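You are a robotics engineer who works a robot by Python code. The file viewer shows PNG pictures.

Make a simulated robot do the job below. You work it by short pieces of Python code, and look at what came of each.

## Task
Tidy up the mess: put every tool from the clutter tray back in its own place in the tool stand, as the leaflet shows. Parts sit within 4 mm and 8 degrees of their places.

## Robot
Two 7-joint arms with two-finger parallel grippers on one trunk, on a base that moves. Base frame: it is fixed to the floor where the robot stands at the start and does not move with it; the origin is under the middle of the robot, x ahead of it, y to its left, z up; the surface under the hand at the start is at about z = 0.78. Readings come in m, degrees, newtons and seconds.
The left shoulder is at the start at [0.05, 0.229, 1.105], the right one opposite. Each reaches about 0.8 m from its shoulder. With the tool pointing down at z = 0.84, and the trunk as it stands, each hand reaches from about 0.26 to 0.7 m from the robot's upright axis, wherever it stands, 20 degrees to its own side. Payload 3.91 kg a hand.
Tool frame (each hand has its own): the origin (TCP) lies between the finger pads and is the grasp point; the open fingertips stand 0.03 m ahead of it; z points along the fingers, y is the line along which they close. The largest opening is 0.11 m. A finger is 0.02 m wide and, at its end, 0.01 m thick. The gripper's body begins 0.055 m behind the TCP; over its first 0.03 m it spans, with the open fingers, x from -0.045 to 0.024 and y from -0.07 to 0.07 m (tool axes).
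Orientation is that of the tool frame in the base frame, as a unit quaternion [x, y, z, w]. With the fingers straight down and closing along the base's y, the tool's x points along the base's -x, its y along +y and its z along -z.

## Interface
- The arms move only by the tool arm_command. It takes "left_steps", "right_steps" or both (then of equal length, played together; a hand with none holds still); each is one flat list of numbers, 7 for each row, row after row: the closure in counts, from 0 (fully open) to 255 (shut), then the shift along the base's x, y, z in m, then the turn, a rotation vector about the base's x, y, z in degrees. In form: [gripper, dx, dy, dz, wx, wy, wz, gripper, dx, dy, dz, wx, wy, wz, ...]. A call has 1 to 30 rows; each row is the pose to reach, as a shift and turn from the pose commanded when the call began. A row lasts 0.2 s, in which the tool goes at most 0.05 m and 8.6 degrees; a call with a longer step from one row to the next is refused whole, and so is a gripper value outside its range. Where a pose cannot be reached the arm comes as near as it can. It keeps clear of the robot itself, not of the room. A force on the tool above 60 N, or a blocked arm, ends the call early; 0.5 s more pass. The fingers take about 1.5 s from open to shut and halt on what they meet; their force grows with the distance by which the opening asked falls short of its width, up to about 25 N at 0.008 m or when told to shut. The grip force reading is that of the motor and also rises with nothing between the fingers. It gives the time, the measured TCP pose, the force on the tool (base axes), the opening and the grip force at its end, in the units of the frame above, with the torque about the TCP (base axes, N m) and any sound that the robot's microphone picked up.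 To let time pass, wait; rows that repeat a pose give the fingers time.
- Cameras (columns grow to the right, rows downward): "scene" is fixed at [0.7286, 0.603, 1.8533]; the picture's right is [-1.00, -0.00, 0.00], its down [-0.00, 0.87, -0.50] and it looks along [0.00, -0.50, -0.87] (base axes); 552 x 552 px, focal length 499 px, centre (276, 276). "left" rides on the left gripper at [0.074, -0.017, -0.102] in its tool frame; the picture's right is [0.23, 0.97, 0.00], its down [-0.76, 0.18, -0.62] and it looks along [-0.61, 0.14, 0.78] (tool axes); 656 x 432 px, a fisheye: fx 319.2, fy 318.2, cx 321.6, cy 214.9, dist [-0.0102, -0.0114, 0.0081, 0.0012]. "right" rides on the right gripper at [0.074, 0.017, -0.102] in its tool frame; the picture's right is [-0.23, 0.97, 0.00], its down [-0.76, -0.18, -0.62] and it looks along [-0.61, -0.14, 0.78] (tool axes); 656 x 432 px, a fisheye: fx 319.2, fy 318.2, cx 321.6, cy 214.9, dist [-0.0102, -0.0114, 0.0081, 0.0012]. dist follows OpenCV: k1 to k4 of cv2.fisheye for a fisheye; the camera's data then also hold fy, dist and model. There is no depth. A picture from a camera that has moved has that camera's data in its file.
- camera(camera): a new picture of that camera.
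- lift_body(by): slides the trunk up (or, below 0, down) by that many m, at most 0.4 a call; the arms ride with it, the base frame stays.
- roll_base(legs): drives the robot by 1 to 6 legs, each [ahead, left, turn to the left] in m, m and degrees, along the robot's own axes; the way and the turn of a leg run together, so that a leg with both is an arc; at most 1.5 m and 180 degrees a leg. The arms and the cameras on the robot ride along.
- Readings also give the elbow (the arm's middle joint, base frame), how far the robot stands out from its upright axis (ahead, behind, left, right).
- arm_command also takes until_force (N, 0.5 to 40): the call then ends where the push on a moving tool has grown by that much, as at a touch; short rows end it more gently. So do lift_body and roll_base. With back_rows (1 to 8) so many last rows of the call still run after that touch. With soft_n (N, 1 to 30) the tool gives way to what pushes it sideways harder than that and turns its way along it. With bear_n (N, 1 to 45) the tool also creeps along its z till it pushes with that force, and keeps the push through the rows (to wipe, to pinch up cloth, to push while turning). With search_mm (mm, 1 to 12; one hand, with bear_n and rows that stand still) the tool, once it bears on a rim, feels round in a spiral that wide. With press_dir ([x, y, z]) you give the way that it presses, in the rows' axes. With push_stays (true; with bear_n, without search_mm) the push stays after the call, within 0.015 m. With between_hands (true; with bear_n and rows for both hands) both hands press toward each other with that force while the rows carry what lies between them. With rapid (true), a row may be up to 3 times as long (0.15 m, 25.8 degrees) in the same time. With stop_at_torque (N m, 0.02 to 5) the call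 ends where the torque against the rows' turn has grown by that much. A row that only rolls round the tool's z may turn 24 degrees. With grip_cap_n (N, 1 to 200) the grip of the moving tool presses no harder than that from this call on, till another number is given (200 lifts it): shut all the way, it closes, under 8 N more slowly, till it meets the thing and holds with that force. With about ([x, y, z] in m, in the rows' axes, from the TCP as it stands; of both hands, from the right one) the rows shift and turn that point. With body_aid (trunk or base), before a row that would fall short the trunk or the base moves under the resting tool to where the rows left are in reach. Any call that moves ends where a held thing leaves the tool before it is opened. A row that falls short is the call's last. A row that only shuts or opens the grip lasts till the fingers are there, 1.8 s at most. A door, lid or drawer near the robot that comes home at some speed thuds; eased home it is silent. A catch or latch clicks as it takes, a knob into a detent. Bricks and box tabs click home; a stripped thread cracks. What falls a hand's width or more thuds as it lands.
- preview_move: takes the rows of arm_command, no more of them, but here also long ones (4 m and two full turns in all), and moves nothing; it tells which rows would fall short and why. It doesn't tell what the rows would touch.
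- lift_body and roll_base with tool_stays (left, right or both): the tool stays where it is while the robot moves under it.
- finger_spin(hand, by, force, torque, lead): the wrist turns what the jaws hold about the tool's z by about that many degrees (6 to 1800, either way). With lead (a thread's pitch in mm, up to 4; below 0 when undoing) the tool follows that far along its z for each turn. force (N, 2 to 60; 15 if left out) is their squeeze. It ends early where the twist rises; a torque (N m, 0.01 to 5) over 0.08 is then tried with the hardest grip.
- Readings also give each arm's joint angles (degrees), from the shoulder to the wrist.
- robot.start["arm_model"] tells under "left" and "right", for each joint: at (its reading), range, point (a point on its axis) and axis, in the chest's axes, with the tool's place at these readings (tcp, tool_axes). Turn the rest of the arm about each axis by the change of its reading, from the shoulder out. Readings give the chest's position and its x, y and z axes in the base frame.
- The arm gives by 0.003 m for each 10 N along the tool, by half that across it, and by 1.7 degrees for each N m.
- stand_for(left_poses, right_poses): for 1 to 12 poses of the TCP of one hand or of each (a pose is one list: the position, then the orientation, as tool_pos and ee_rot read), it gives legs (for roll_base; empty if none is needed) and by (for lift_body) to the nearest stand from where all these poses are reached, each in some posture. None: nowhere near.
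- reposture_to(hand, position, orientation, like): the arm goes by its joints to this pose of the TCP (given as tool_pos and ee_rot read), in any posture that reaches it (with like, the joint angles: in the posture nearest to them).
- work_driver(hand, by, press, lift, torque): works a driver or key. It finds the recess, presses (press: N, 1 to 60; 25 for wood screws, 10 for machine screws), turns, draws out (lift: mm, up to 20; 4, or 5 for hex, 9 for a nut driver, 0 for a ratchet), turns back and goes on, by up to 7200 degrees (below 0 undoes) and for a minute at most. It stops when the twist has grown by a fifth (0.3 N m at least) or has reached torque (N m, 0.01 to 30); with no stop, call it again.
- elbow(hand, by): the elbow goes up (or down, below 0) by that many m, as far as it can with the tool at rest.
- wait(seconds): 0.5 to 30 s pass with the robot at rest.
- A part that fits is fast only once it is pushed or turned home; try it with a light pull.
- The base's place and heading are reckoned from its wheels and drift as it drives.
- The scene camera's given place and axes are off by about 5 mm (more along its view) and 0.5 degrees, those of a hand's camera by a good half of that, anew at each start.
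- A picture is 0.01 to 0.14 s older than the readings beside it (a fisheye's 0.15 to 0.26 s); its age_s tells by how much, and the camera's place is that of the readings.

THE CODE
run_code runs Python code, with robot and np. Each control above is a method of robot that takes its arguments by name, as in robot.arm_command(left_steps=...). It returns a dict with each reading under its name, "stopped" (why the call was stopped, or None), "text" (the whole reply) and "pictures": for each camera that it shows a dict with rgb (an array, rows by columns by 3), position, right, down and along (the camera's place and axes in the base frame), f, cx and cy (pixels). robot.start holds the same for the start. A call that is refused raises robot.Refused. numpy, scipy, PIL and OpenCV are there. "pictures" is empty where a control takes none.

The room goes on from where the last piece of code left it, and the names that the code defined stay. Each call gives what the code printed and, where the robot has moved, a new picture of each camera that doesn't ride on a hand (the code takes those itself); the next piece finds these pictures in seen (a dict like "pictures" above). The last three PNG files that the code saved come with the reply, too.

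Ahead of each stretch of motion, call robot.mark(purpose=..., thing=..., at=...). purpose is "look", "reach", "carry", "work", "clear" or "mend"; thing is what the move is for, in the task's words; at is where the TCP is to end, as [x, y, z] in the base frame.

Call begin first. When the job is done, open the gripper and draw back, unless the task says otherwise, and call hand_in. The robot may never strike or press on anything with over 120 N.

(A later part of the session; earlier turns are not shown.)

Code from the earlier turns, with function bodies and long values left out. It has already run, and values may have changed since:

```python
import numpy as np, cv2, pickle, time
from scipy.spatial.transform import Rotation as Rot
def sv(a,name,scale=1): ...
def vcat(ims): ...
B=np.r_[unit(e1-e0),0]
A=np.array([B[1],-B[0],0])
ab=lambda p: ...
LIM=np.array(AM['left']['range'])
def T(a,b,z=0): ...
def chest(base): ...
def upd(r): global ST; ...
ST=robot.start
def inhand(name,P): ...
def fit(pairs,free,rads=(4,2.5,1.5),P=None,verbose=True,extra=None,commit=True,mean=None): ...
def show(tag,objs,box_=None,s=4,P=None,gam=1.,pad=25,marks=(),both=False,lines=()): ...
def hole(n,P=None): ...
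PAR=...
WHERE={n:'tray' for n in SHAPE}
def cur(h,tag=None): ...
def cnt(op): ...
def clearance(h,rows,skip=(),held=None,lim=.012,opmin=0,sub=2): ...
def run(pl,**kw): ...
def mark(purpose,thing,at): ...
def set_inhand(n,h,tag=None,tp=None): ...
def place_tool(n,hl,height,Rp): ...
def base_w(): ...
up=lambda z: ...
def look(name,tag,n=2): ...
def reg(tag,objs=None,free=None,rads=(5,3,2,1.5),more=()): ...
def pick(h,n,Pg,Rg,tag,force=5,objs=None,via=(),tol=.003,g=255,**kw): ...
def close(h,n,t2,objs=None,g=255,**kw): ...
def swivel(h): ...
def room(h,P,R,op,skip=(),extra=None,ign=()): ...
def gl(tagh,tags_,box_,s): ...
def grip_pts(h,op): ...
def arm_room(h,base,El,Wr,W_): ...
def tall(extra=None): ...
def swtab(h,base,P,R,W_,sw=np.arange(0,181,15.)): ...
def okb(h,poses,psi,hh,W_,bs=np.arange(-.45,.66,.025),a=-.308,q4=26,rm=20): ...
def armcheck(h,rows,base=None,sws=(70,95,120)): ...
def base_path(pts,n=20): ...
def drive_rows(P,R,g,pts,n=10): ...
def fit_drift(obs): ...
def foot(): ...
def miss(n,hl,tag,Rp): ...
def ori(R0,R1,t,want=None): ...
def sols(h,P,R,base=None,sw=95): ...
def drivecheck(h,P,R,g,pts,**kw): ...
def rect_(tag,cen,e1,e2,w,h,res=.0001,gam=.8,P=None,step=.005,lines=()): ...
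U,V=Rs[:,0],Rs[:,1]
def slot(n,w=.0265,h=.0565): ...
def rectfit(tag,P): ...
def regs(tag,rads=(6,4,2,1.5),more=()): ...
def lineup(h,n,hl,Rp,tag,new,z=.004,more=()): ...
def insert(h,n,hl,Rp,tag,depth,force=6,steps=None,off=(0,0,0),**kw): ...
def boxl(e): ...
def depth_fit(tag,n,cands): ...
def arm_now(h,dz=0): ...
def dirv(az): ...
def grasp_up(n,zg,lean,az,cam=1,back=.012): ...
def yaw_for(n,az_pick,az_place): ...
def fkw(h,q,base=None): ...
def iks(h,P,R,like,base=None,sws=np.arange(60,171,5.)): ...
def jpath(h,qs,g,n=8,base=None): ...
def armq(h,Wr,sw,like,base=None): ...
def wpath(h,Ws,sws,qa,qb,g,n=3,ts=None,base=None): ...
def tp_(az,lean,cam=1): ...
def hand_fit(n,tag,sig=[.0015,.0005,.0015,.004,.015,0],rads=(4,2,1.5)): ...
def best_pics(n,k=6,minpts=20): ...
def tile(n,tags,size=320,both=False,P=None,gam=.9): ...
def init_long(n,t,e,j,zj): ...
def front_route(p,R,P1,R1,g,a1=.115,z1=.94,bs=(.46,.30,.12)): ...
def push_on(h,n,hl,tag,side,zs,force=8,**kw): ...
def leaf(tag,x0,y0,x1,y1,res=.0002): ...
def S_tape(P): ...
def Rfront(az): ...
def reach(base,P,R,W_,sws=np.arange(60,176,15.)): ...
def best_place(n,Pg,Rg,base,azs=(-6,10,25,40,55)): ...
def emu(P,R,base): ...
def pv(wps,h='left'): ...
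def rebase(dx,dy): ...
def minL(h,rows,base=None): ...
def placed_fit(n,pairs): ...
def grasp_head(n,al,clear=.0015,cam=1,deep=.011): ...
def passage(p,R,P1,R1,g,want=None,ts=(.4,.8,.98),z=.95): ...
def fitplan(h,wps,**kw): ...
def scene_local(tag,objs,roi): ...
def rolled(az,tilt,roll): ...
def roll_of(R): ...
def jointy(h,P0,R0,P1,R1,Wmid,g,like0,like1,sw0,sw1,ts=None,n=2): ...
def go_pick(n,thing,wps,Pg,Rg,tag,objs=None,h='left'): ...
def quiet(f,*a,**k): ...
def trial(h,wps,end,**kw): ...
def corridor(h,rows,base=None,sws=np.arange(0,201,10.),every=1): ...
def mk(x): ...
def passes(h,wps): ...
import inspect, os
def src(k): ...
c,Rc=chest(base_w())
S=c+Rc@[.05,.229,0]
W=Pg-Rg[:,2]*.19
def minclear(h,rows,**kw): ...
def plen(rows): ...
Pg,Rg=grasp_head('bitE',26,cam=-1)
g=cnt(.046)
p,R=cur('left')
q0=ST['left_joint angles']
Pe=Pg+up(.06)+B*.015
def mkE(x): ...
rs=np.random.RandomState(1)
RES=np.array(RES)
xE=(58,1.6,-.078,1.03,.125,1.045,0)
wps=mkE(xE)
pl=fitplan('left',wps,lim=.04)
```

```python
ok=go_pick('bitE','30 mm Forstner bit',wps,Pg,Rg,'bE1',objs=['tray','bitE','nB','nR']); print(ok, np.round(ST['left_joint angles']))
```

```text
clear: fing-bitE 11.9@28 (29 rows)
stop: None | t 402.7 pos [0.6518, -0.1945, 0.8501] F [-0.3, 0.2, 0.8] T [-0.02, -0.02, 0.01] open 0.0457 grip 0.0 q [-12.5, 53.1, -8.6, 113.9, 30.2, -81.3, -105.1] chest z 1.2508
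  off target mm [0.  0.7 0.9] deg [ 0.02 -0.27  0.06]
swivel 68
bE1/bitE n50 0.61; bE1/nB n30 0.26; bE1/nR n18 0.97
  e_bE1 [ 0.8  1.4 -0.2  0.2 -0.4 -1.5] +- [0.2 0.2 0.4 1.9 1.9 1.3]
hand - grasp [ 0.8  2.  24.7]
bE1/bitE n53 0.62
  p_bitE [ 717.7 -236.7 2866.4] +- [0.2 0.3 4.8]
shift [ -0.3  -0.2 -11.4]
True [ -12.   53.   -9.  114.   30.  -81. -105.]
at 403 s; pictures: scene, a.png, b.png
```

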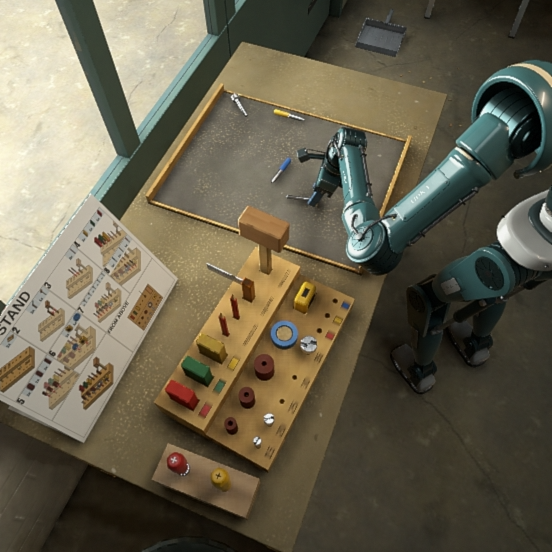

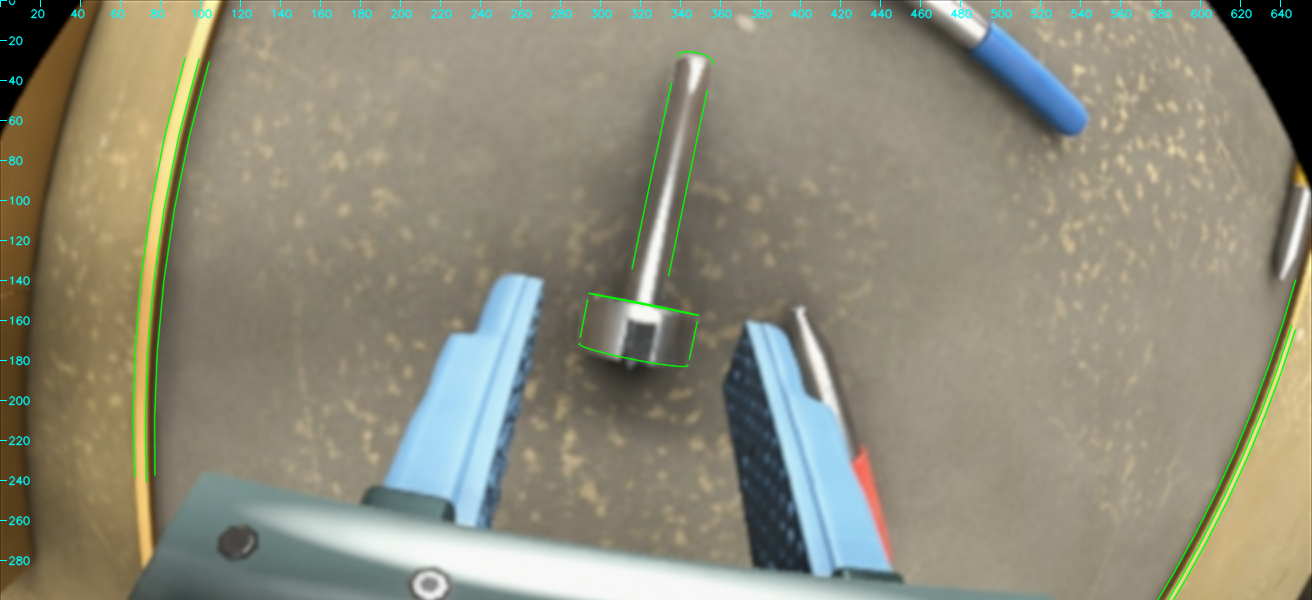

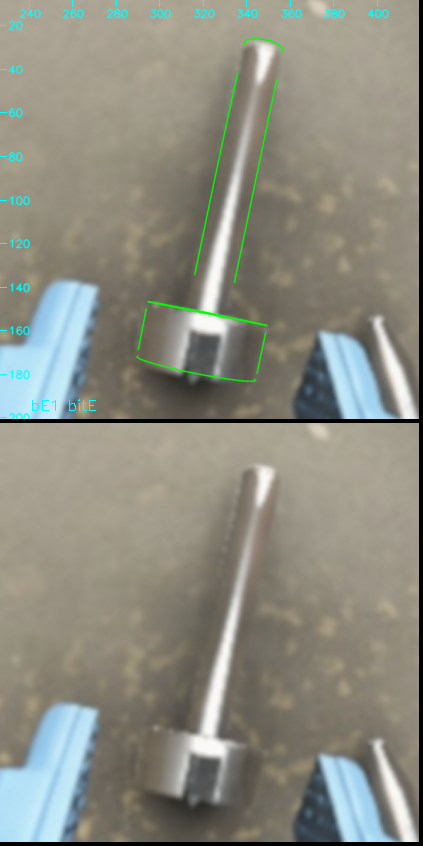

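```python
fit([('bE1','bitE')],{'p_bitE':[.001,.001,.02]},rads=(3,2,1.5))
Pg,Rg=grasp_head('bitE',26,cam=-1)
t3=pick('left','bitE',Pg,Rg,'bE1',objs=['tray','bitE','nB'],tol=.003)
print(t3)
if t3:
    WHERE['bitE']='tray'; set_inhand('bitE','left','bE1d'); hand_fit('bitE',t3,sig=[.0015,.0005,.0007,.01,.003,.01],rads=(5,3,2,1.5)); sv(show(t3,['bitE'],(260,0,400,200),4,both=True),'b.png')
```

```text
bE1/bitE n48 0.54
  p_bitE [ 717.7 -236.6 2867.3] +- [0.2 0.3 4.9]
clear: fing-floor 4.5@3, fing-nR 7.7@3, fing-bitE 7.9@2 (3 rows)
stop: None | t 404.1 pos [0.6496, -0.1973, 0.8244] F [-0.3, -0.2, -0.2] T [-0.01, 0.0, 0.0] open 0.0457 grip 0.0 q [-11.7, 50.4, -10.9, 110.3, 27.3, -78.4, -106.3] chest z 1.2506
  off target mm [-2.2 -2.8 -0.8] deg [-0.02 -0.28  0.19]
bE1d/tray n10 0.44; bE1d/bitE n44 0.81; bE1d/nB n18 0.18
  e_bE1d [ 1.1 -1.1 -0.2  0.1 -0.1 -0.8] +- [0.1 0.2 0.2 1.5 1.8 1.3]
left to go mm [1.2 4.1 0.8]
part shift [0.  0.5 2.1]
NOT CLOSED
False
at 404 s; pictures: scene
```

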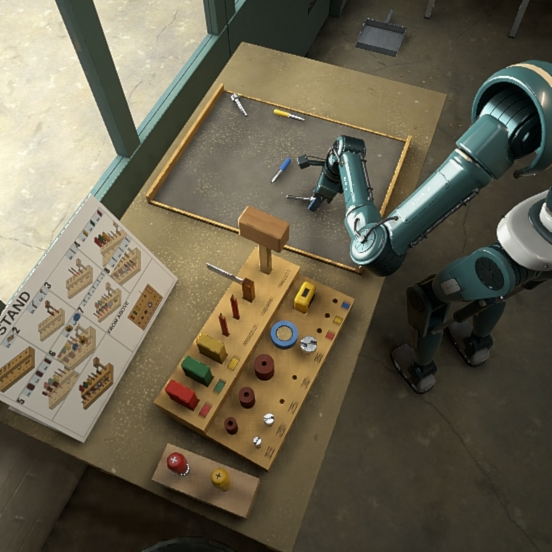

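```python
sv(show('bE1d',['bitE','tray','nB','nR'],(0,0,656,300),2),'a.png'); sv(tile('bitE',['bE1d'],size=420,both=True),'b.png')
p,R=cur('left','bE1d'); print(np.round(R.T@(Pg-p)*1e3,1)); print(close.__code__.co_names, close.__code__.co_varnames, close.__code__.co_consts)
```

```text
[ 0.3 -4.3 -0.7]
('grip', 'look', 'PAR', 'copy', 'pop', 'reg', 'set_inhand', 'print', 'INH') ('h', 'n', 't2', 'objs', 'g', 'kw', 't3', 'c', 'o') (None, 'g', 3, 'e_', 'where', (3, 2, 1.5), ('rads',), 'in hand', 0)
at 404 s; pictures: a.png, b.png
```

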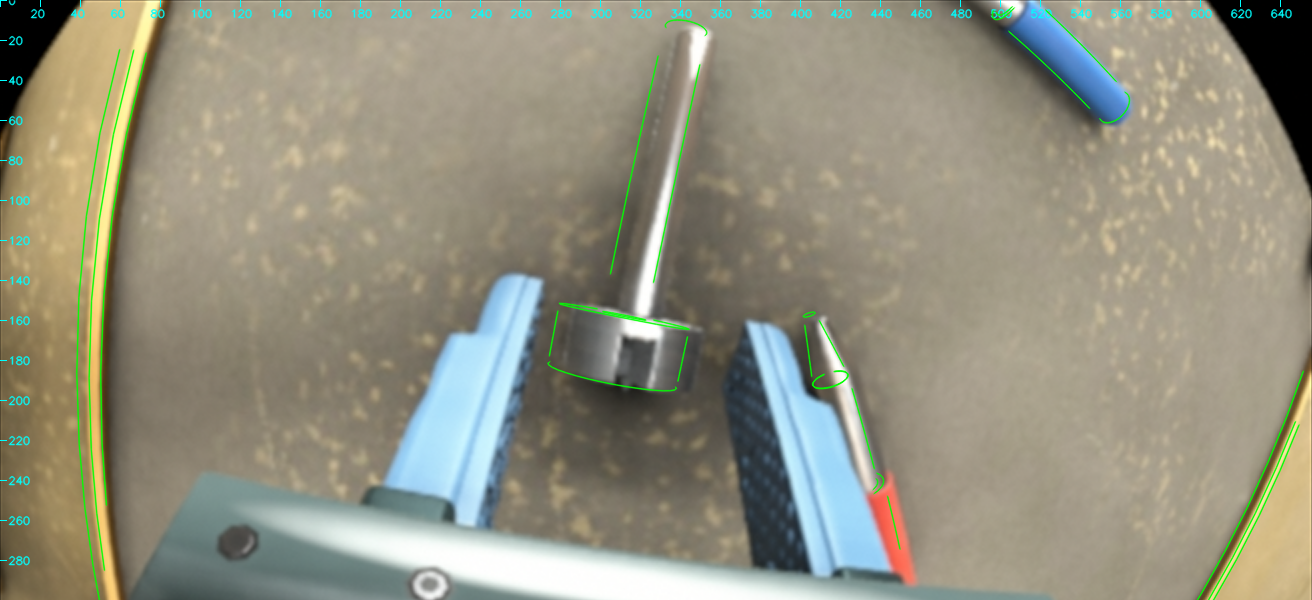

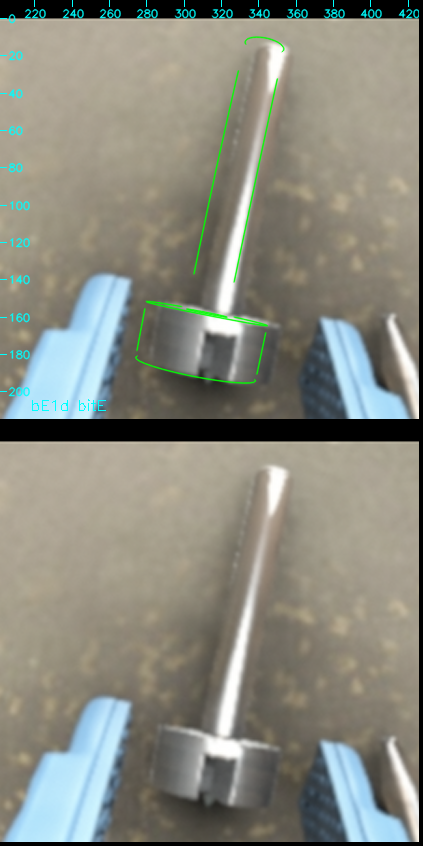

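```python
PAR['e_bE1d']=PAR['e_bE1'].copy()+np.array([0,.0008,0,0,0,0]); reg('bE1d',['tray','bitE','nB','nR'],rads=(3,2,1.5))
p,R=cur('left','bE1d'); print(np.round(R.T@(Pg-p)*1e3,1))
sv(show('bE1d',['bitE','tray','nB','nR'],(0,0,656,300),2),'a.png')
```

```text
bE1d/tray n6 0.78; bE1d/bitE n50 0.51; bE1d/nB n23 0.26; bE1d/nR n21 0.55
  e_bE1d [ 1.2  2.4  1.4 -0.9 -1.   0.4] +- [0.1 0.1 0.3 1.8 1.8 1. ]
[ 0.6 -0.8  1.1]
at 404 s; pictures: a.png
```

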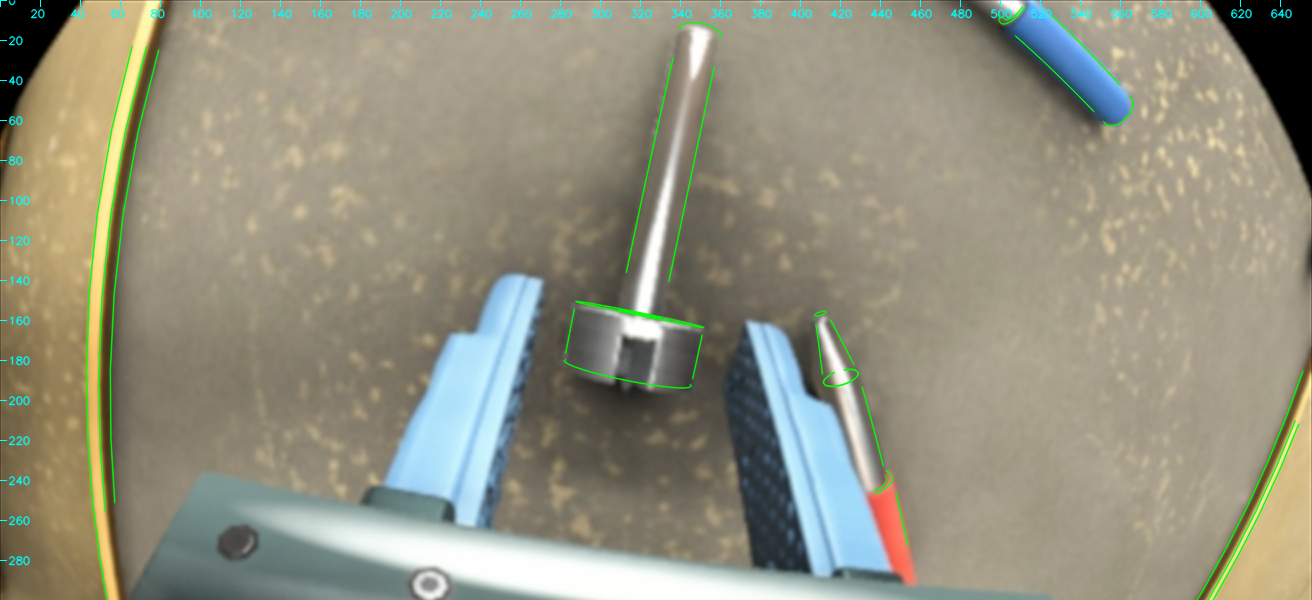

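```python
t3=close('left','bitE','bE1d',objs=['tray','nB','nR'])
print(t3)
WHERE['bitE']='tray'; set_inhand('bitE','left','bE1d'); hand_fit('bitE',t3,sig=[.0015,.0005,.0007,.01,.003,.01],rads=(5,3,2,1.5)); sv(show(t3,['bitE'],(260,0,400,200),4,both=True),'b.png')
```

```text
stop: None | t 405.1 pos [0.6503, -0.1976, 0.8254] F [-1.0, -0.2, 0.5] T [0.02, -0.01, 0.02] open 0.0284 grip 24.7 q [-11.9, 50.7, -10.8, 110.2, 27.8, -78.0, -106.7] chest z 1.2506
bE1dg/nB n21 0.65; bE1dg/nR n14 0.47
  e_bE1dg [ 1.5  2.2  1.4 -0.3 -0.5 -0. ] +- [0.3 0.3 0.4 2.  1.9 1.7]
in hand [0.069 0.    0.057]
bE1dg
bE1dg/bitE n30 0.53
  h_bitE [ 0.   0.1  0.1 -1.7 -0.5  3.3] +- [0.2 0.3 0.5 9.3 2.9 7. ]
at 405 s; pictures: scene, b.png
```

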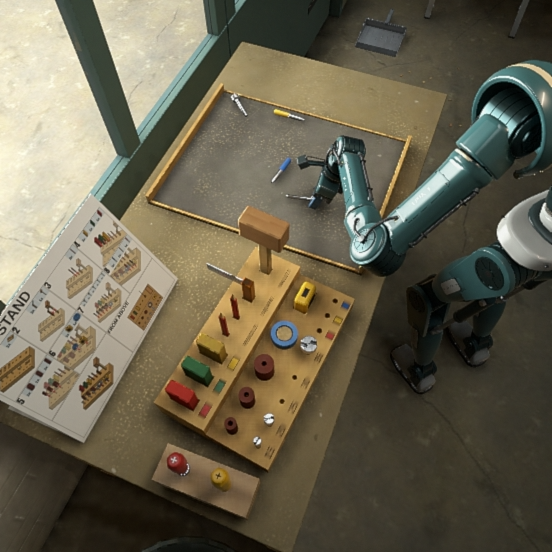

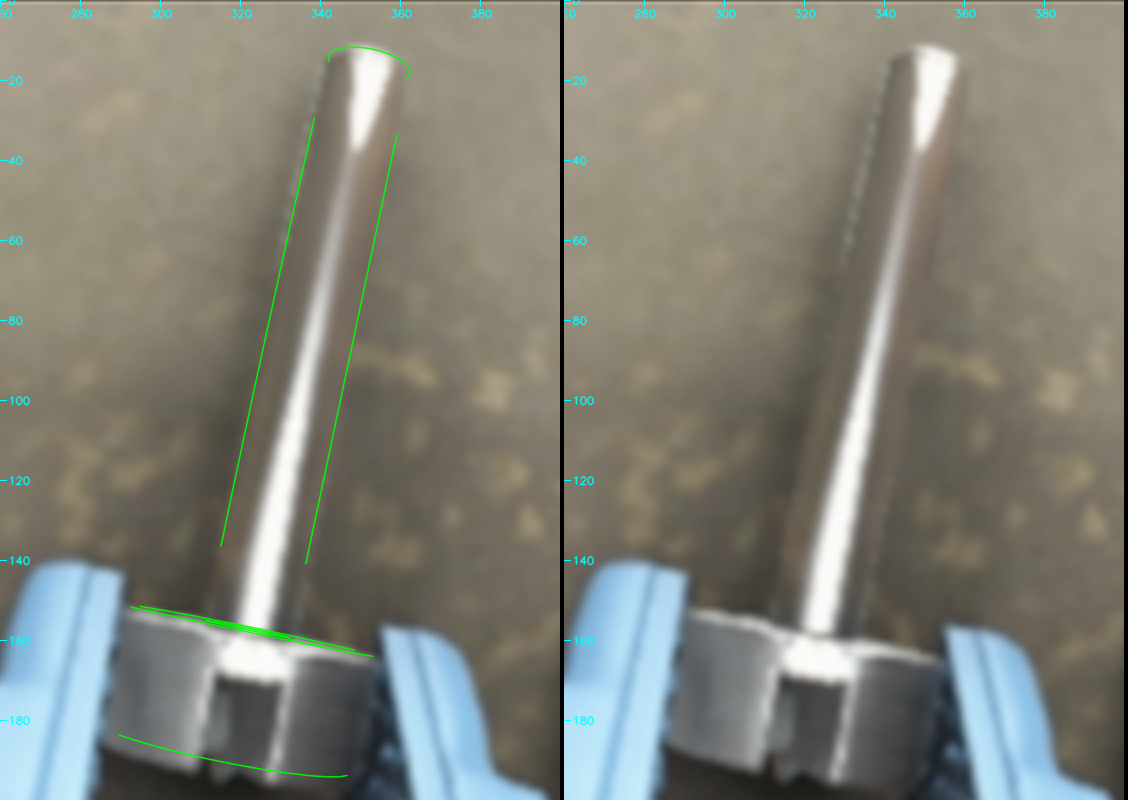

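```python
RpE=Rfront(0); p,R=cur('left'); q0=ST['left_joint angles']; P1,R1=place_tool('bitE','b4',.007,RpE); Pd,Rd=place_tool('bitE','b4',-.037,RpE)
print(room('left',Pd,Rd,.04,skip=('bitE',),ign=[('fing','stand')]), room('left',Pd,Rd,.04,skip=('bitE',))); sols('left',Pd,Rd,sw=55); print(ab(P1),P1[2],ab(P1-R1[:,2]*.19))
def mkE2(x):
    sw1,pw,a1,z1,a2,z2,z0=x
    Wm=[T(a2,.19,z2),T(a1,.36,z1)]
    wj,_=quiet(jointy,'left',p+up(z0),R,P1+up(.05)-A*.015-B*.01,R1,Wm,255,q0,[-42,3,89,76,107,-53,-82],66,sw1,1-(1-np.linspace(0,1,4))**pw,3)
    return [(p+up(z0*.7),R,255,.8)]+wj+[(P1+up(.02),R1,255,.8),(P1,R1,255,.5)]
rs=np.random.RandomState(1); RES=[]
for i in range(50):
    x=rs.uniform([45,.8,-.11,1.02,.02,1.04,.05],[70,2.2,-.03,1.09,.14,1.11,.09]); w_=mkE2(x); ok=passes('left',w_+[(Pd,Rd,255)])
    pl,_=quiet(fitplan,'left',w_,check=False); mc=minclear('left',pl['rows'][4:-5],lim=.04,held='bitE',opmin=.028)[0] if ok else -1
    RES.append(np.r_[x,ok,mc,plen(pl['rows']),len(pl['rows'])])
RES=np.array(RES); print(RES[:,7].mean()); print(RES[RES[:,8].argsort()][-14:])
```

```text
(12.1, 'fing', 'bitB') (12.1, 'fing', 'bitB')
[[-42, 2, 89, 77, 106, -54, -81], [-42, 2, 89, 77, -74, 54, 99]]
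[0.094 0.507] 0.9206964927355198 [-0.076  0.508]
1.0
[[ 53.109   2.022  -0.042   1.058   0.124   1.106   0.083   1.      3.2     0.627 183.     30.   ]
 [ 59.813   1.237  -0.037   1.084   0.051   1.048   0.058   1.      3.5     0.657 185.     28.   ]
 [ 67.585   0.992  -0.099   1.077   0.068   1.052   0.087   1.      3.6     0.666 187.     28.   ]
 [ 69.207   1.239  -0.055   1.081   0.127   1.046   0.052   1.      4.9     0.602 183.     27.   ]
 [ 45.466   1.921  -0.091   1.076   0.067   1.1     0.08    1.      5.4     0.657 183.     29.   ]
 [ 63.819   0.893  -0.089   1.076   0.043   1.085   0.071   1.      5.4     0.65  185.     28.   ]
 [ 59.671   1.85   -0.041   1.073   0.104   1.101   0.063   1.      6.5     0.631 182.     29.   ]
 [ 53.694   1.851  -0.052   1.082   0.095   1.093   0.064   1.      7.      0.632 182.     29.   ]
 [ 68.315   1.776  -0.105   1.073   0.11    1.105   0.078   1.      8.      0.654 183.     30.   ]
 [ 60.158   1.596  -0.085   1.089   0.09    1.067   0.072   1.      8.5     0.646 184.     29.   ]
 [ 55.842   1.93   -0.085   1.083   0.089   1.053   0.082   1.      8.6     0.663 186.     30.   ]
 [ 54.415   2.163  -0.062   1.078   0.089   1.084   0.061   1.      8.7     0.648 184.     29.   ]
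 [ 53.618   2.116  -0.063   1.082   0.121   1.103   0.068   1.      9.      0.633 182.     29.   ]
 [ 51.748   2.054  -0.076   1.088   0.1     1.084   0.055   1.      9.3     0.636 183.     29.   ]]
at 405 s; pictures: scene
```

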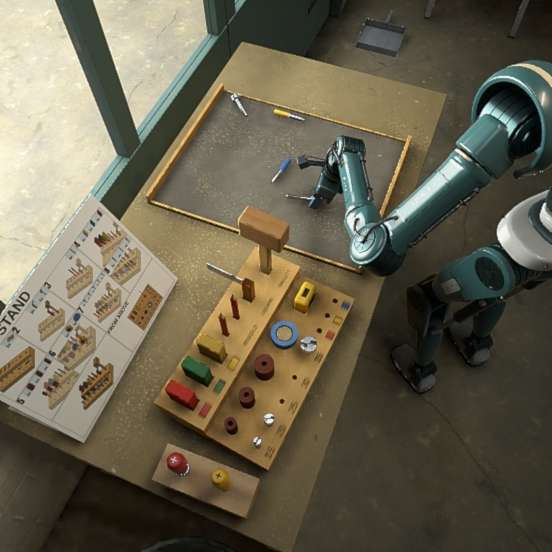

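```python
def mkE2(x):
    sw1,pw,a1,z1,a2,z2,z0,da,dz=x
    Wm=[T(a2,.19,z2),T(a1,.37,z1)]
    wj,_=quiet(jointy,'left',p+up(z0),R,P1+up(dz)-A*da,R1,Wm,255,q0,[-42,3,89,76,107,-53,-82],66,sw1,1-(1-np.linspace(0,1,4))**pw,3)
    return [(p+up(z0*.7),R,255,.8)]+wj+[(P1,R1,255,.6)]
for x in [(55,1.8,-.09,1.10,.10,1.085,.06,.02,.055),(55,1.8,-.11,1.10,.09,1.085,.06,.03,.05),(55,1.6,-.10,1.11,.08,1.09,.06,.02,.06)]:
    w_=mkE2(x); print(x,passes('left',w_+[(Pd,Rd,255)])); trial('left',w_,[],held='bitE',lim=.04)
for P,R_,*_ in w_: f=P+R_@inhand('bitE',PAR)[0]; print(ab(P),round(P[2],3),roll_of(R_),ab(f),round(f[2],3))
```

```text
(55, 1.8, -0.09, 1.1, 0.1, 1.085, 0.06, 0.02, 0.055) True
   clear: held-floor 2.4@1, held-stand 7.0@28, fing-floor 8.1@1, held-table 10.5@1, fing-nR 14.1@1, fing-table 16.2@1, held-bitB 19.1@23, held-nR 24.7@1, fing-bitB 32.2@29, held-dL 39.1@28 (29 rows) 
   every row is in reach h shoulder-wrist 0.267..0.479 (row 14)
(55, 1.8, -0.11, 1.1, 0.09, 1.085, 0.06, 0.03, 0.05) True
   clear: held-floor 2.4@1, held-stand 7.0@28, fing-floor 8.1@1, held-table 10.5@1, fing-nR 14.1@1, fing-table 16.2@1, held-bitB 20.5@23, held-nR 24.7@1, fing-bitB 32.2@29, held-dL 39.1@28 (29 rows) 
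   every row is in reach h shoulder-wrist 0.260..0.479 (row 14)
(55, 1.6, -0.1, 1.11, 0.08, 1.09, 0.06, 0.02, 0.06) True
   clear: held-floor 2.0@1, held-stand 7.0@28, fing-floor 7.7@1, held-table 10.1@1, fing-nR 13.9@1, fing-table 15.8@1, held-bitB 24.2@23, held-nR 24.6@1, fing-bitB 32.2@29, held-dL 39.1@28 (29 rows) 
   every row is in reach h shoulder-wrist 0.255..0.479 (row 14)
[0.231 0.027] 0.867 (5, 18, 0) [0.314 0.034] 0.835
[0.171 0.05 ] 0.888 (-43, 12, -63) [0.246 0.066] 0.84
[0.128 0.07 ] 0.904 (-74, 21, -114) [0.188 0.093] 0.841
[0.112 0.094] 0.929 (-72, 32, -135) [0.155 0.121] 0.855
[0.096 0.149] 0.955 (-53, 42, -146) [0.124 0.178] 0.874
[0.085 0.24 ] 0.978 (-29, 49, -152) [0.103 0.268] 0.895
[0.054 0.344] 1.002 (-9, 55, -158) [0.068 0.369] 0.916
[0.062 0.397] 0.995 (-7, 58, -165) [0.076 0.414] 0.908
[0.068 0.451] 0.988 (-4, 61, -172) [0.085 0.459] 0.9
[0.074 0.507] 0.981 (0, 64, 180) [0.094 0.507] 0.893
[0.094 0.507] 0.921 (0, 64, 180) [0.114 0.507] 0.833
at 405 s; pictures: scene
```

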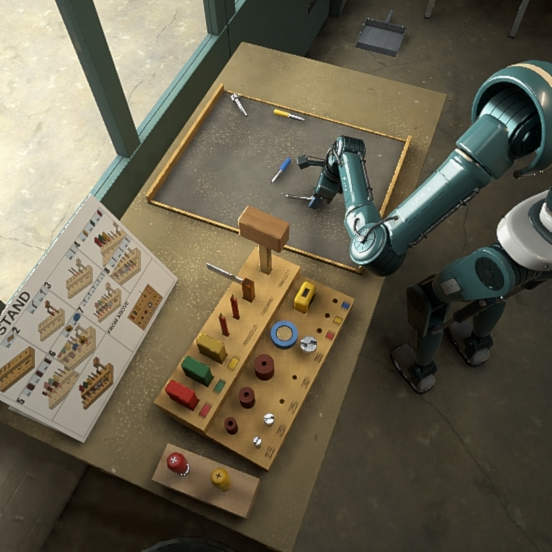

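```python
wps=mkE2((55,1.8,-.09,1.10,.10,1.085,.06,.02,.055)); pl,txt=quiet(fitplan,'left',wps,held='bitE',lim=.04); armcheck('left',pl['rows'],sws=(40,55,70,85,100))
if 'every row is in reach' in txt:
    mark('carry','30 mm Forstner bit',Pd)
    r=run(pl,rapid=True); print(swivel('left')); upd(robot.wait(seconds=.5)); look('left','bE2',4); regs('bE2',rads=(8,5,3,2,1.5),more=['dL','dM']); dd=miss('bitE','b4','bE2',RpE)
    P2=fit([('bE2','bitE')],{'h_bitE':[.0007,.0005,.0007,.01,.003,.01]},rads=(3,2),commit=False)
    c=look('scene','S30',6); c['where']['bitE']='left'; c['mate']={'left':'bE2'}
    sv(show('bE2',['stand','bitE','dL','dM','bitB'],(0,0,656,300),2),'a.png'); sv(vcat([show('bE2',['bitE','stand'],(310,0,390,60),7.2,both=True,gam=.7),show('S30',['bitE','stand'],(265,348,325,398),9.6,both=True)]),'b.png')
    pv([(Pd,Rd)])
```

```text
arm room by swivel (40, 55, 70, 85, 100) [120. 120. 105.  77.  77.] rows [11 11  2  1  1] swivel now 67
stop: None | t 411.3 pos [0.6921, 0.3007, 0.9203] F [-0.2, 0.3, -0.8] T [0.01, 0.01, 0.01] open 0.0284 grip 25.1 q [-45.2, 1.7, 90.8, 83.5, 104.7, -54.4, -73.1] chest z 1.2506
  off target mm [ 2.4  0.4 -0.4] deg [-0.2  -0.07  0.08]
55.63824458112632
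bE2/stand n127 0.16; bE2/dL n33 0.31; bE2/dM n55 0.32
  e_bE2 [ 0.5  1.2 -0.5 -0.9  0.4 -3.2] +- [0.2 0.2 0.2 0.6 1.3 1.8]
foot - hole (u,v,z) mm [-2.42  2.34  6.58] turn deg [ 0.26 -0.12 -0.17]
bE2/bitE n42 0.64
  h_bitE [-0.2  0.4 -0.4 -0.6 -0.3  0.5] +- [0.2 0.2 0.4 9.2 2.9 6.2]
every row is in reach
at 412 s; pictures: scene, a.png, b.png
```

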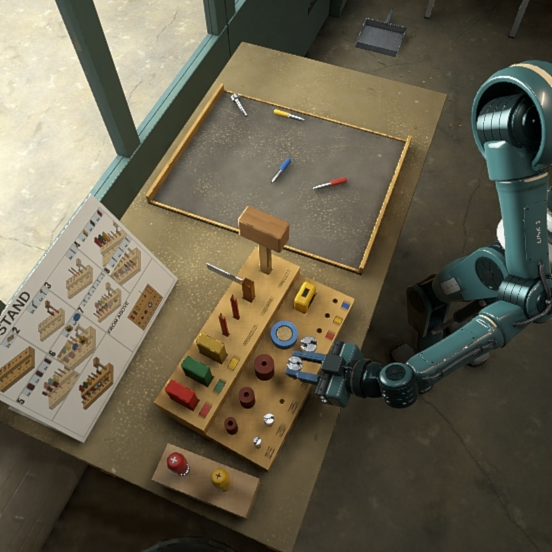

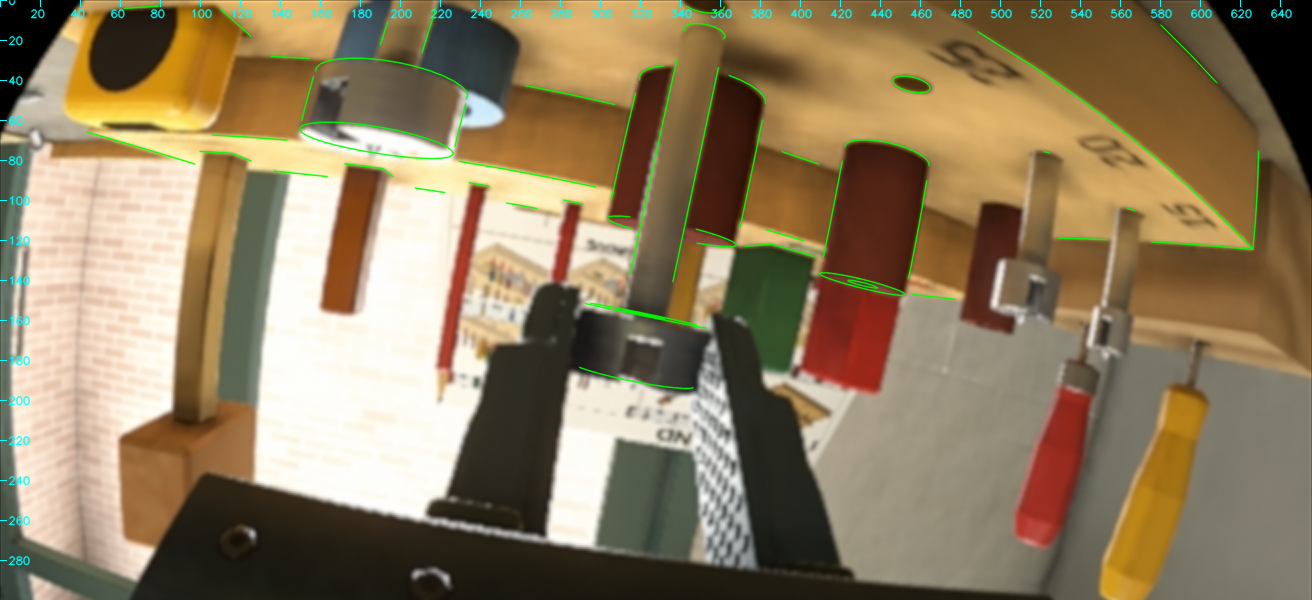

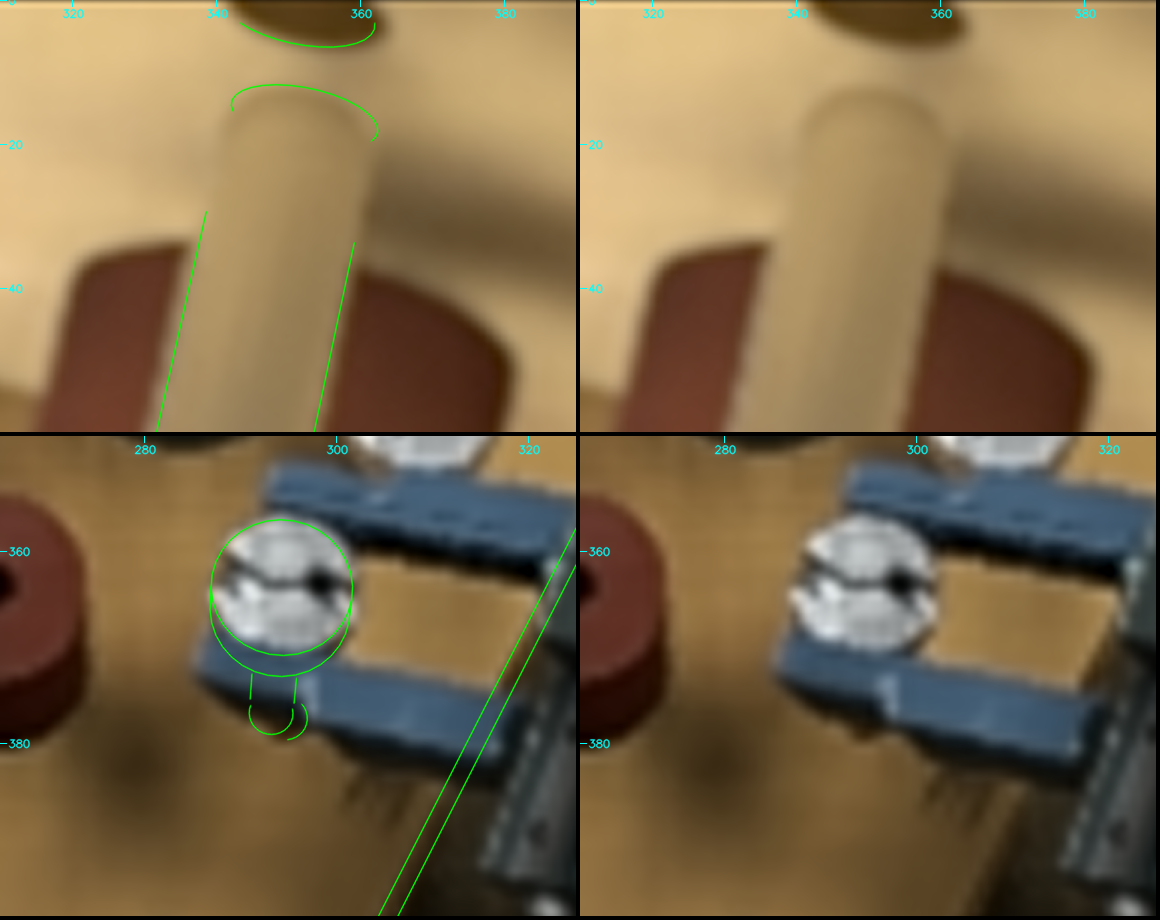

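```python
PAR['h_bitE']=P2['h_bitE']; miss('bitE','b4','bE2',RpE)
r=insert('left','bitE','b4',RpE,'bE2',.035,force=5); print(r['foot'])
```

```text
foot - hole (u,v,z) mm [-2.5   1.96  7.02] turn deg [ 0.26 -0.29 -0.16]
clear: all over 8 mm (6 rows)
stop: stopped in row 6 (left hand): the force on the tool changed by as much as was asked; the c | t 413.5 pos [0.6879, 0.2979, 0.9137] F [0.5, -0.4, -0.1] T [-0.02, -0.03, 0.0] open 0.0284 grip 25.0 q [-44.6, 0.8, 90.5, 83.8, 104.2, -54.0, -74.1] chest z 1.2506
  off target mm [-2.  -1.9 38.5] deg [ 0.18 -0.   -0.12]
foot height mm 0.4
0.0004309194741926037
at 413 s; pictures: scene
```

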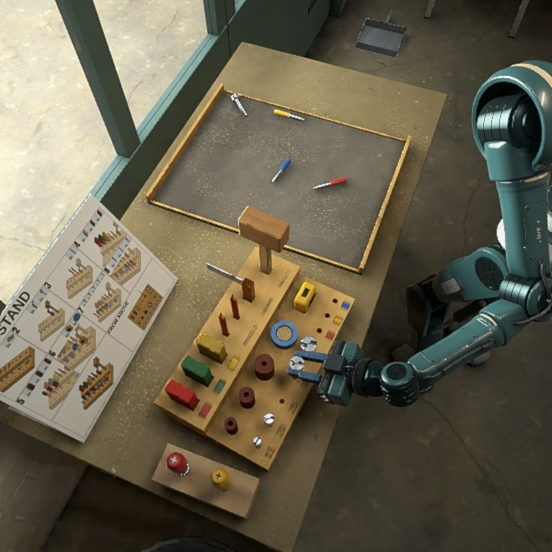

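```python
print(r['text'][:900])
look('left','bE3',4); PAR['e_bE3']=PAR['e_bE2'].copy(); regs('bE3',rads=(6,4,3,2,1.5),more=['dL','dM']); dd=miss('bitE','b4','bE3',RpE)
P2=fit([('bE3','bitE')],{'h_bitE':[.0007,.0005,.0007,.01,.01,.01]},rads=(4,3,2),commit=False)
sv(show('bE3',['stand','bitE','dL','dM','bitB'],(0,0,656,300),2),'a.png'); sv(vcat([show('bE3',['bitE','stand'],(310,0,390,60),7.2,both=True,gam=.7),show('bE3',['bitE','stand'],(280,135,360,205),7.2,both=True,gam=.5),show('bE2',['bitE','stand'],(280,135,360,205),7.2,both=True,gam=.5)]),'b.png')
```

```text
time_s: 413.5
left_tool_pos: [0.6879, 0.2979, 0.9137]
left_ee_rot: [0.152, 0.836, -0.093, 0.519]
left_force: [0.5, -0.4, -0.1]
left_torque: [-0.02, -0.03, 0.0]
left_opening: 0.0284
left_grip_force: 25.0
left_joint angles: [-44.6, 0.8, 90.5, 83.8, 104.2, -54.0, -74.1]
left_elbow: [0.2784, 0.1922, 1.0315]
right_tool_pos: [0.0086, -0.5432, 1.2084]
right_ee_rot: [0.525, 0.851, 0.0, 0.0]
right_force: [-0.5, 0.3, -0.7]
right_torque: [0.01, 0.02, -0.03]
right_opening: 0.1099
right_grip_force: 0.1
right_joint angles: [96.6, 69.4, -68.8, 115.2, 104.7, -113.5, 49.3]
right_elbow: [-0.2539, -0.4589, 1.2719]
left joints allow a turn about the tool's z of: [100.0, -260.0]
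trunk travel left (down, up): [-0.471, 0.032]
robot x, y, heading: [0.1268, -0.0705, -63.4]
stands out: [0.415, 0.295, 0.705, 0.58]
chest position: [0.1273, -0.0716, 1.2506]
chest axes: [[0.4491, -0.8935, 0.0], [0.8935, 0.4491, 0.000
bE3/stand n114 0.16; bE3/dL n36 0.31; bE3/dM n57 0.30
  e_bE3 [ 1.2  0.6 -0.2 -1.5  0.8 -3.4] +- [0.3 0.2 0.2 0.6 1.3 1.9]
foot - hole (u,v,z) mm [ 1.28 -0.33  0.36] turn deg [-0.02  0.16 -0.16]
bE3/bitE n43 0.67
  h_bitE [-0.3  0.5 -0.7  0.2 -0.  -1.1] +- [0.3 0.2 0.5 9.2 7.2 6.3]
at 413 s; pictures: a.png, b.png
```

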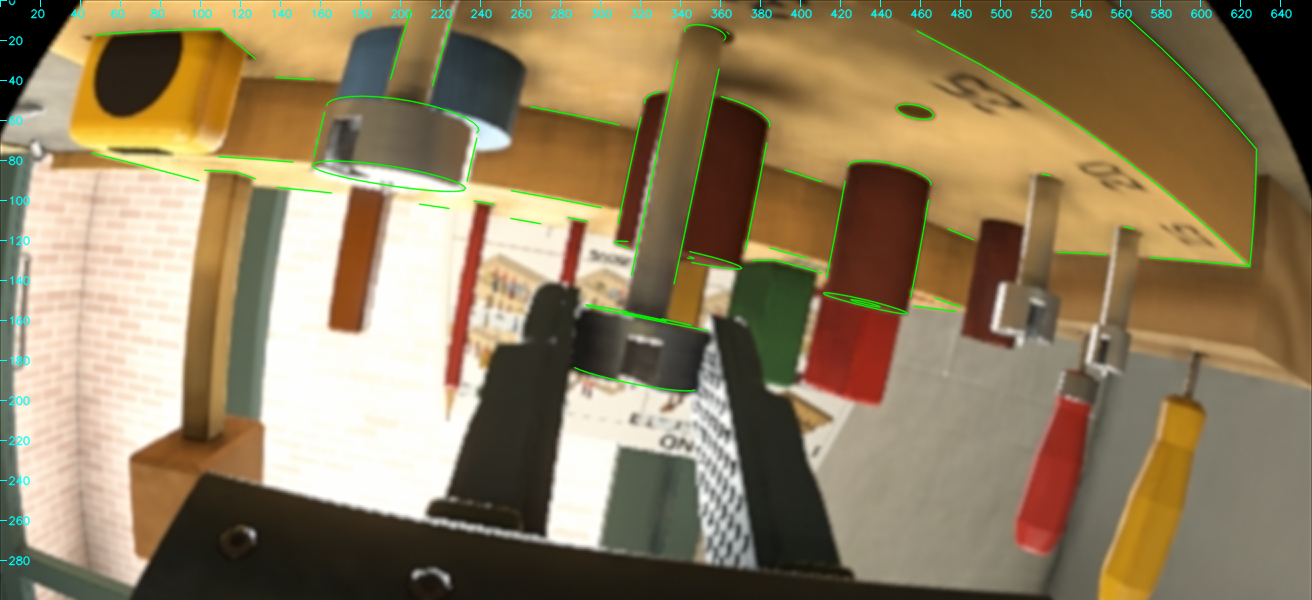

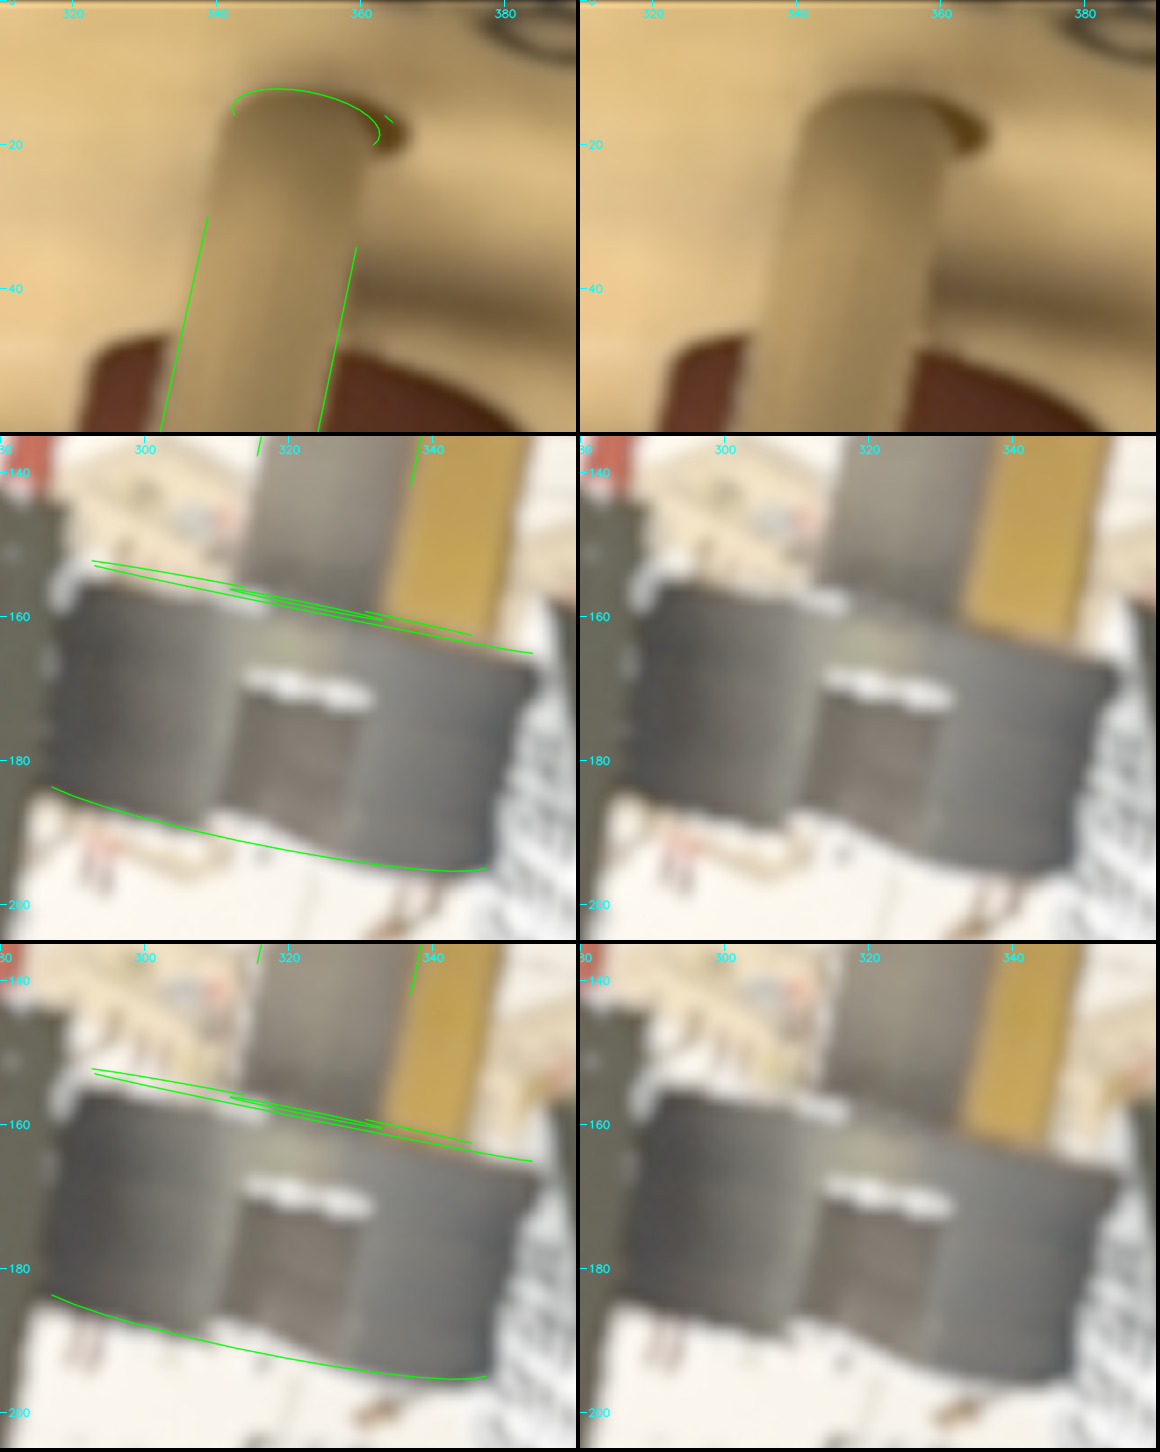

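```python
print(U@B)
s=cur('left','bE3')+(255,); side=-U*.0018+V*.0002; h0=(s[0]+s[1]@inhand('bitE',PAR)[0]-hole('b4'))[2]
zs=[.0012,.0006,-.0005,-.002,-.005,-.010,-.015,-.020,-.025,-.029,-.031,-.033,-.035,-.037,-.039]
rows=[(s[0]+side+up(z-h0),s[1],255) for z in zs]
r=run(dict(h='left',rows=rows,start=s),until_force=6); p,R=cur('left'); foot_=(p+R@inhand('bitE',PAR)[0]-hole('b4'))[2]; print(foot_)
look('left','bE4',3); PAR['e_bE4']=PAR['e_bE3'].copy(); regs('bE4',rads=(6,4,3,2,1.5),more=['dL','dM']); dd=miss('bitE','b4','bE4',RpE); sv(show('bE4',['stand','bitE','dL','dM','bitB'],(0,0,656,300),2),'a.png')
```

```text
-0.9941515543454708
stop: stopped in row 6 (left hand): the force on the tool changed by as much as was asked; the c | t 415.2 pos [0.6875, 0.3, 0.9143] F [-0.2, -1.1, -0.1] T [0.06, -0.02, 0.02] open 0.0284 grip 24.9 q [-44.6, 1.1, 90.7, 83.2, 104.4, -54.3, -74.4] chest z 1.2506
  off target mm [-2.4 -0.1 40. ] deg [0.13 0.03 0.1 ]
0.0010263714575886596
bE4/stand n115 0.14; bE4/dL n31 0.32; bE4/dM n57 0.33
  e_bE4 [ 1.8  1.1 -0.8 -1.1  0.2 -2.4] +- [0.3 0.2 0.2 0.6 1.2 1.9]
foot - hole (u,v,z) mm [-1.04 -1.39  0.37] turn deg [-0.06  0.14 -0.17]
at 415 s; pictures: scene, a.png
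```

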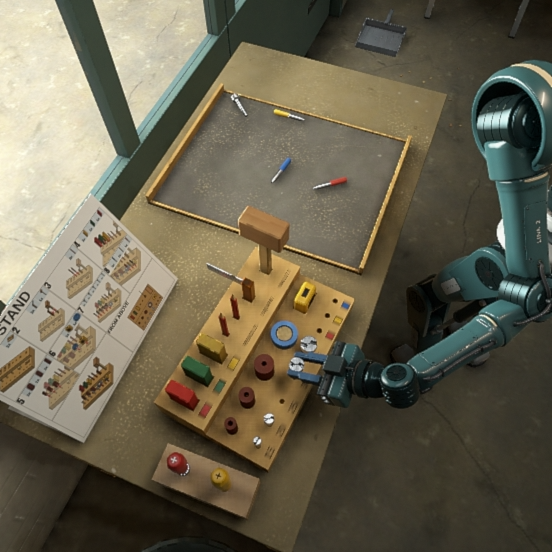

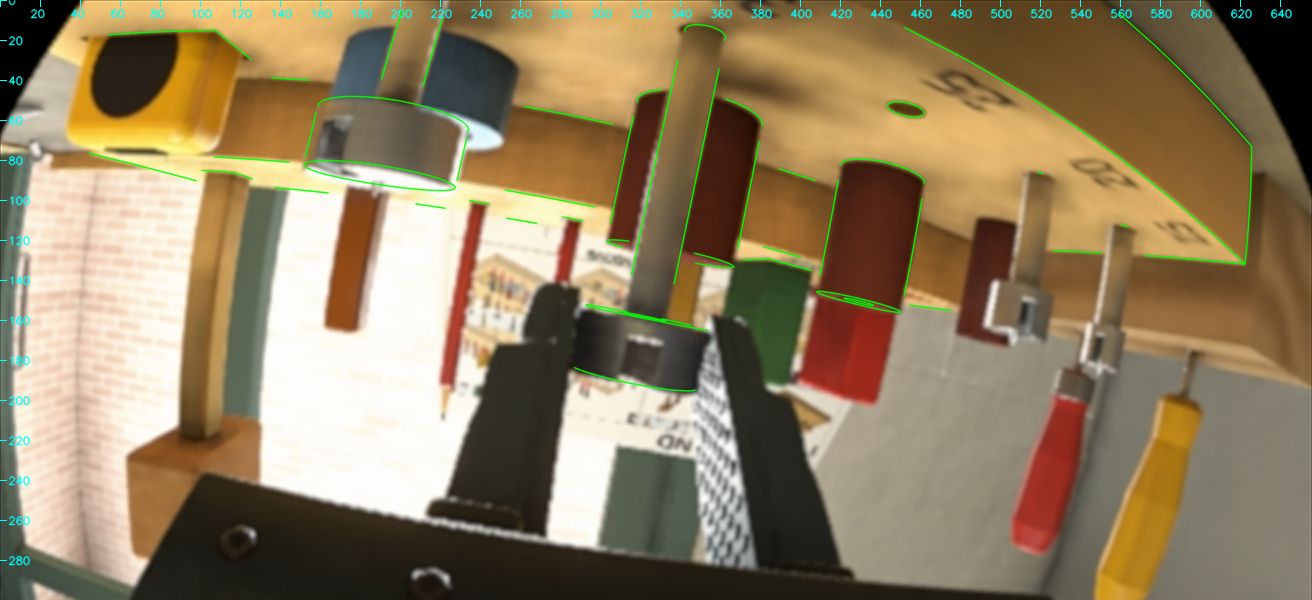

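```python
c=look('scene','S31',8); c['where']['bitE']='left'; c['mate']={'left':'bE4'}
sv(vcat([show('bE4',['bitE','stand'],(325,0,385,40),9.6,both=True,gam=1.2),show('bE3',['bitE','stand'],(325,0,385,40),9.6,both=True,gam=1.2),show('S31',['bitE','stand'],(275,352,315,388),14.4,both=True)]),'b.png')
print(PAR['bit'], [ (k,np.round(v,4)) for k,v in PAR.items() if k.startswith('H') or k=='b4' or 'b4' in k][:8])
print(r['text'][-700:])
```

```text
[0.069 0.013 0.005] []
.6, -1.3]
right_torque: [-0.05, -0.03, -0.02]
right_opening: 0.1099
right_grip_force: 0.1
right_joint angles: [96.6, 69.4, -68.8, 115.2, 104.7, -113.5, 49.3]
right_elbow: [-0.2539, -0.4589, 1.2719]
left joints allow a turn about the tool's z of: [100.0, -260.0]
trunk travel left (down, up): [-0.471, 0.032]
robot x, y, heading: [0.1268, -0.0705, -63.4]
stands out: [0.415, 0.295, 0.706, 0.58]
chest position: [0.1273, -0.0716, 1.2506]
chest axes: [[0.4491, -0.8935, 0.0], [0.8935, 0.4491, 0.0001], [-0.0001, -0.0001, 1.0]]
stops so far: 1
stopped in row 6 (left hand): the force on the tool changed by as much as was asked; the commanded pose now lies on the row's line, as far along as the tool got
at 415 s; pictures: b.png
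```

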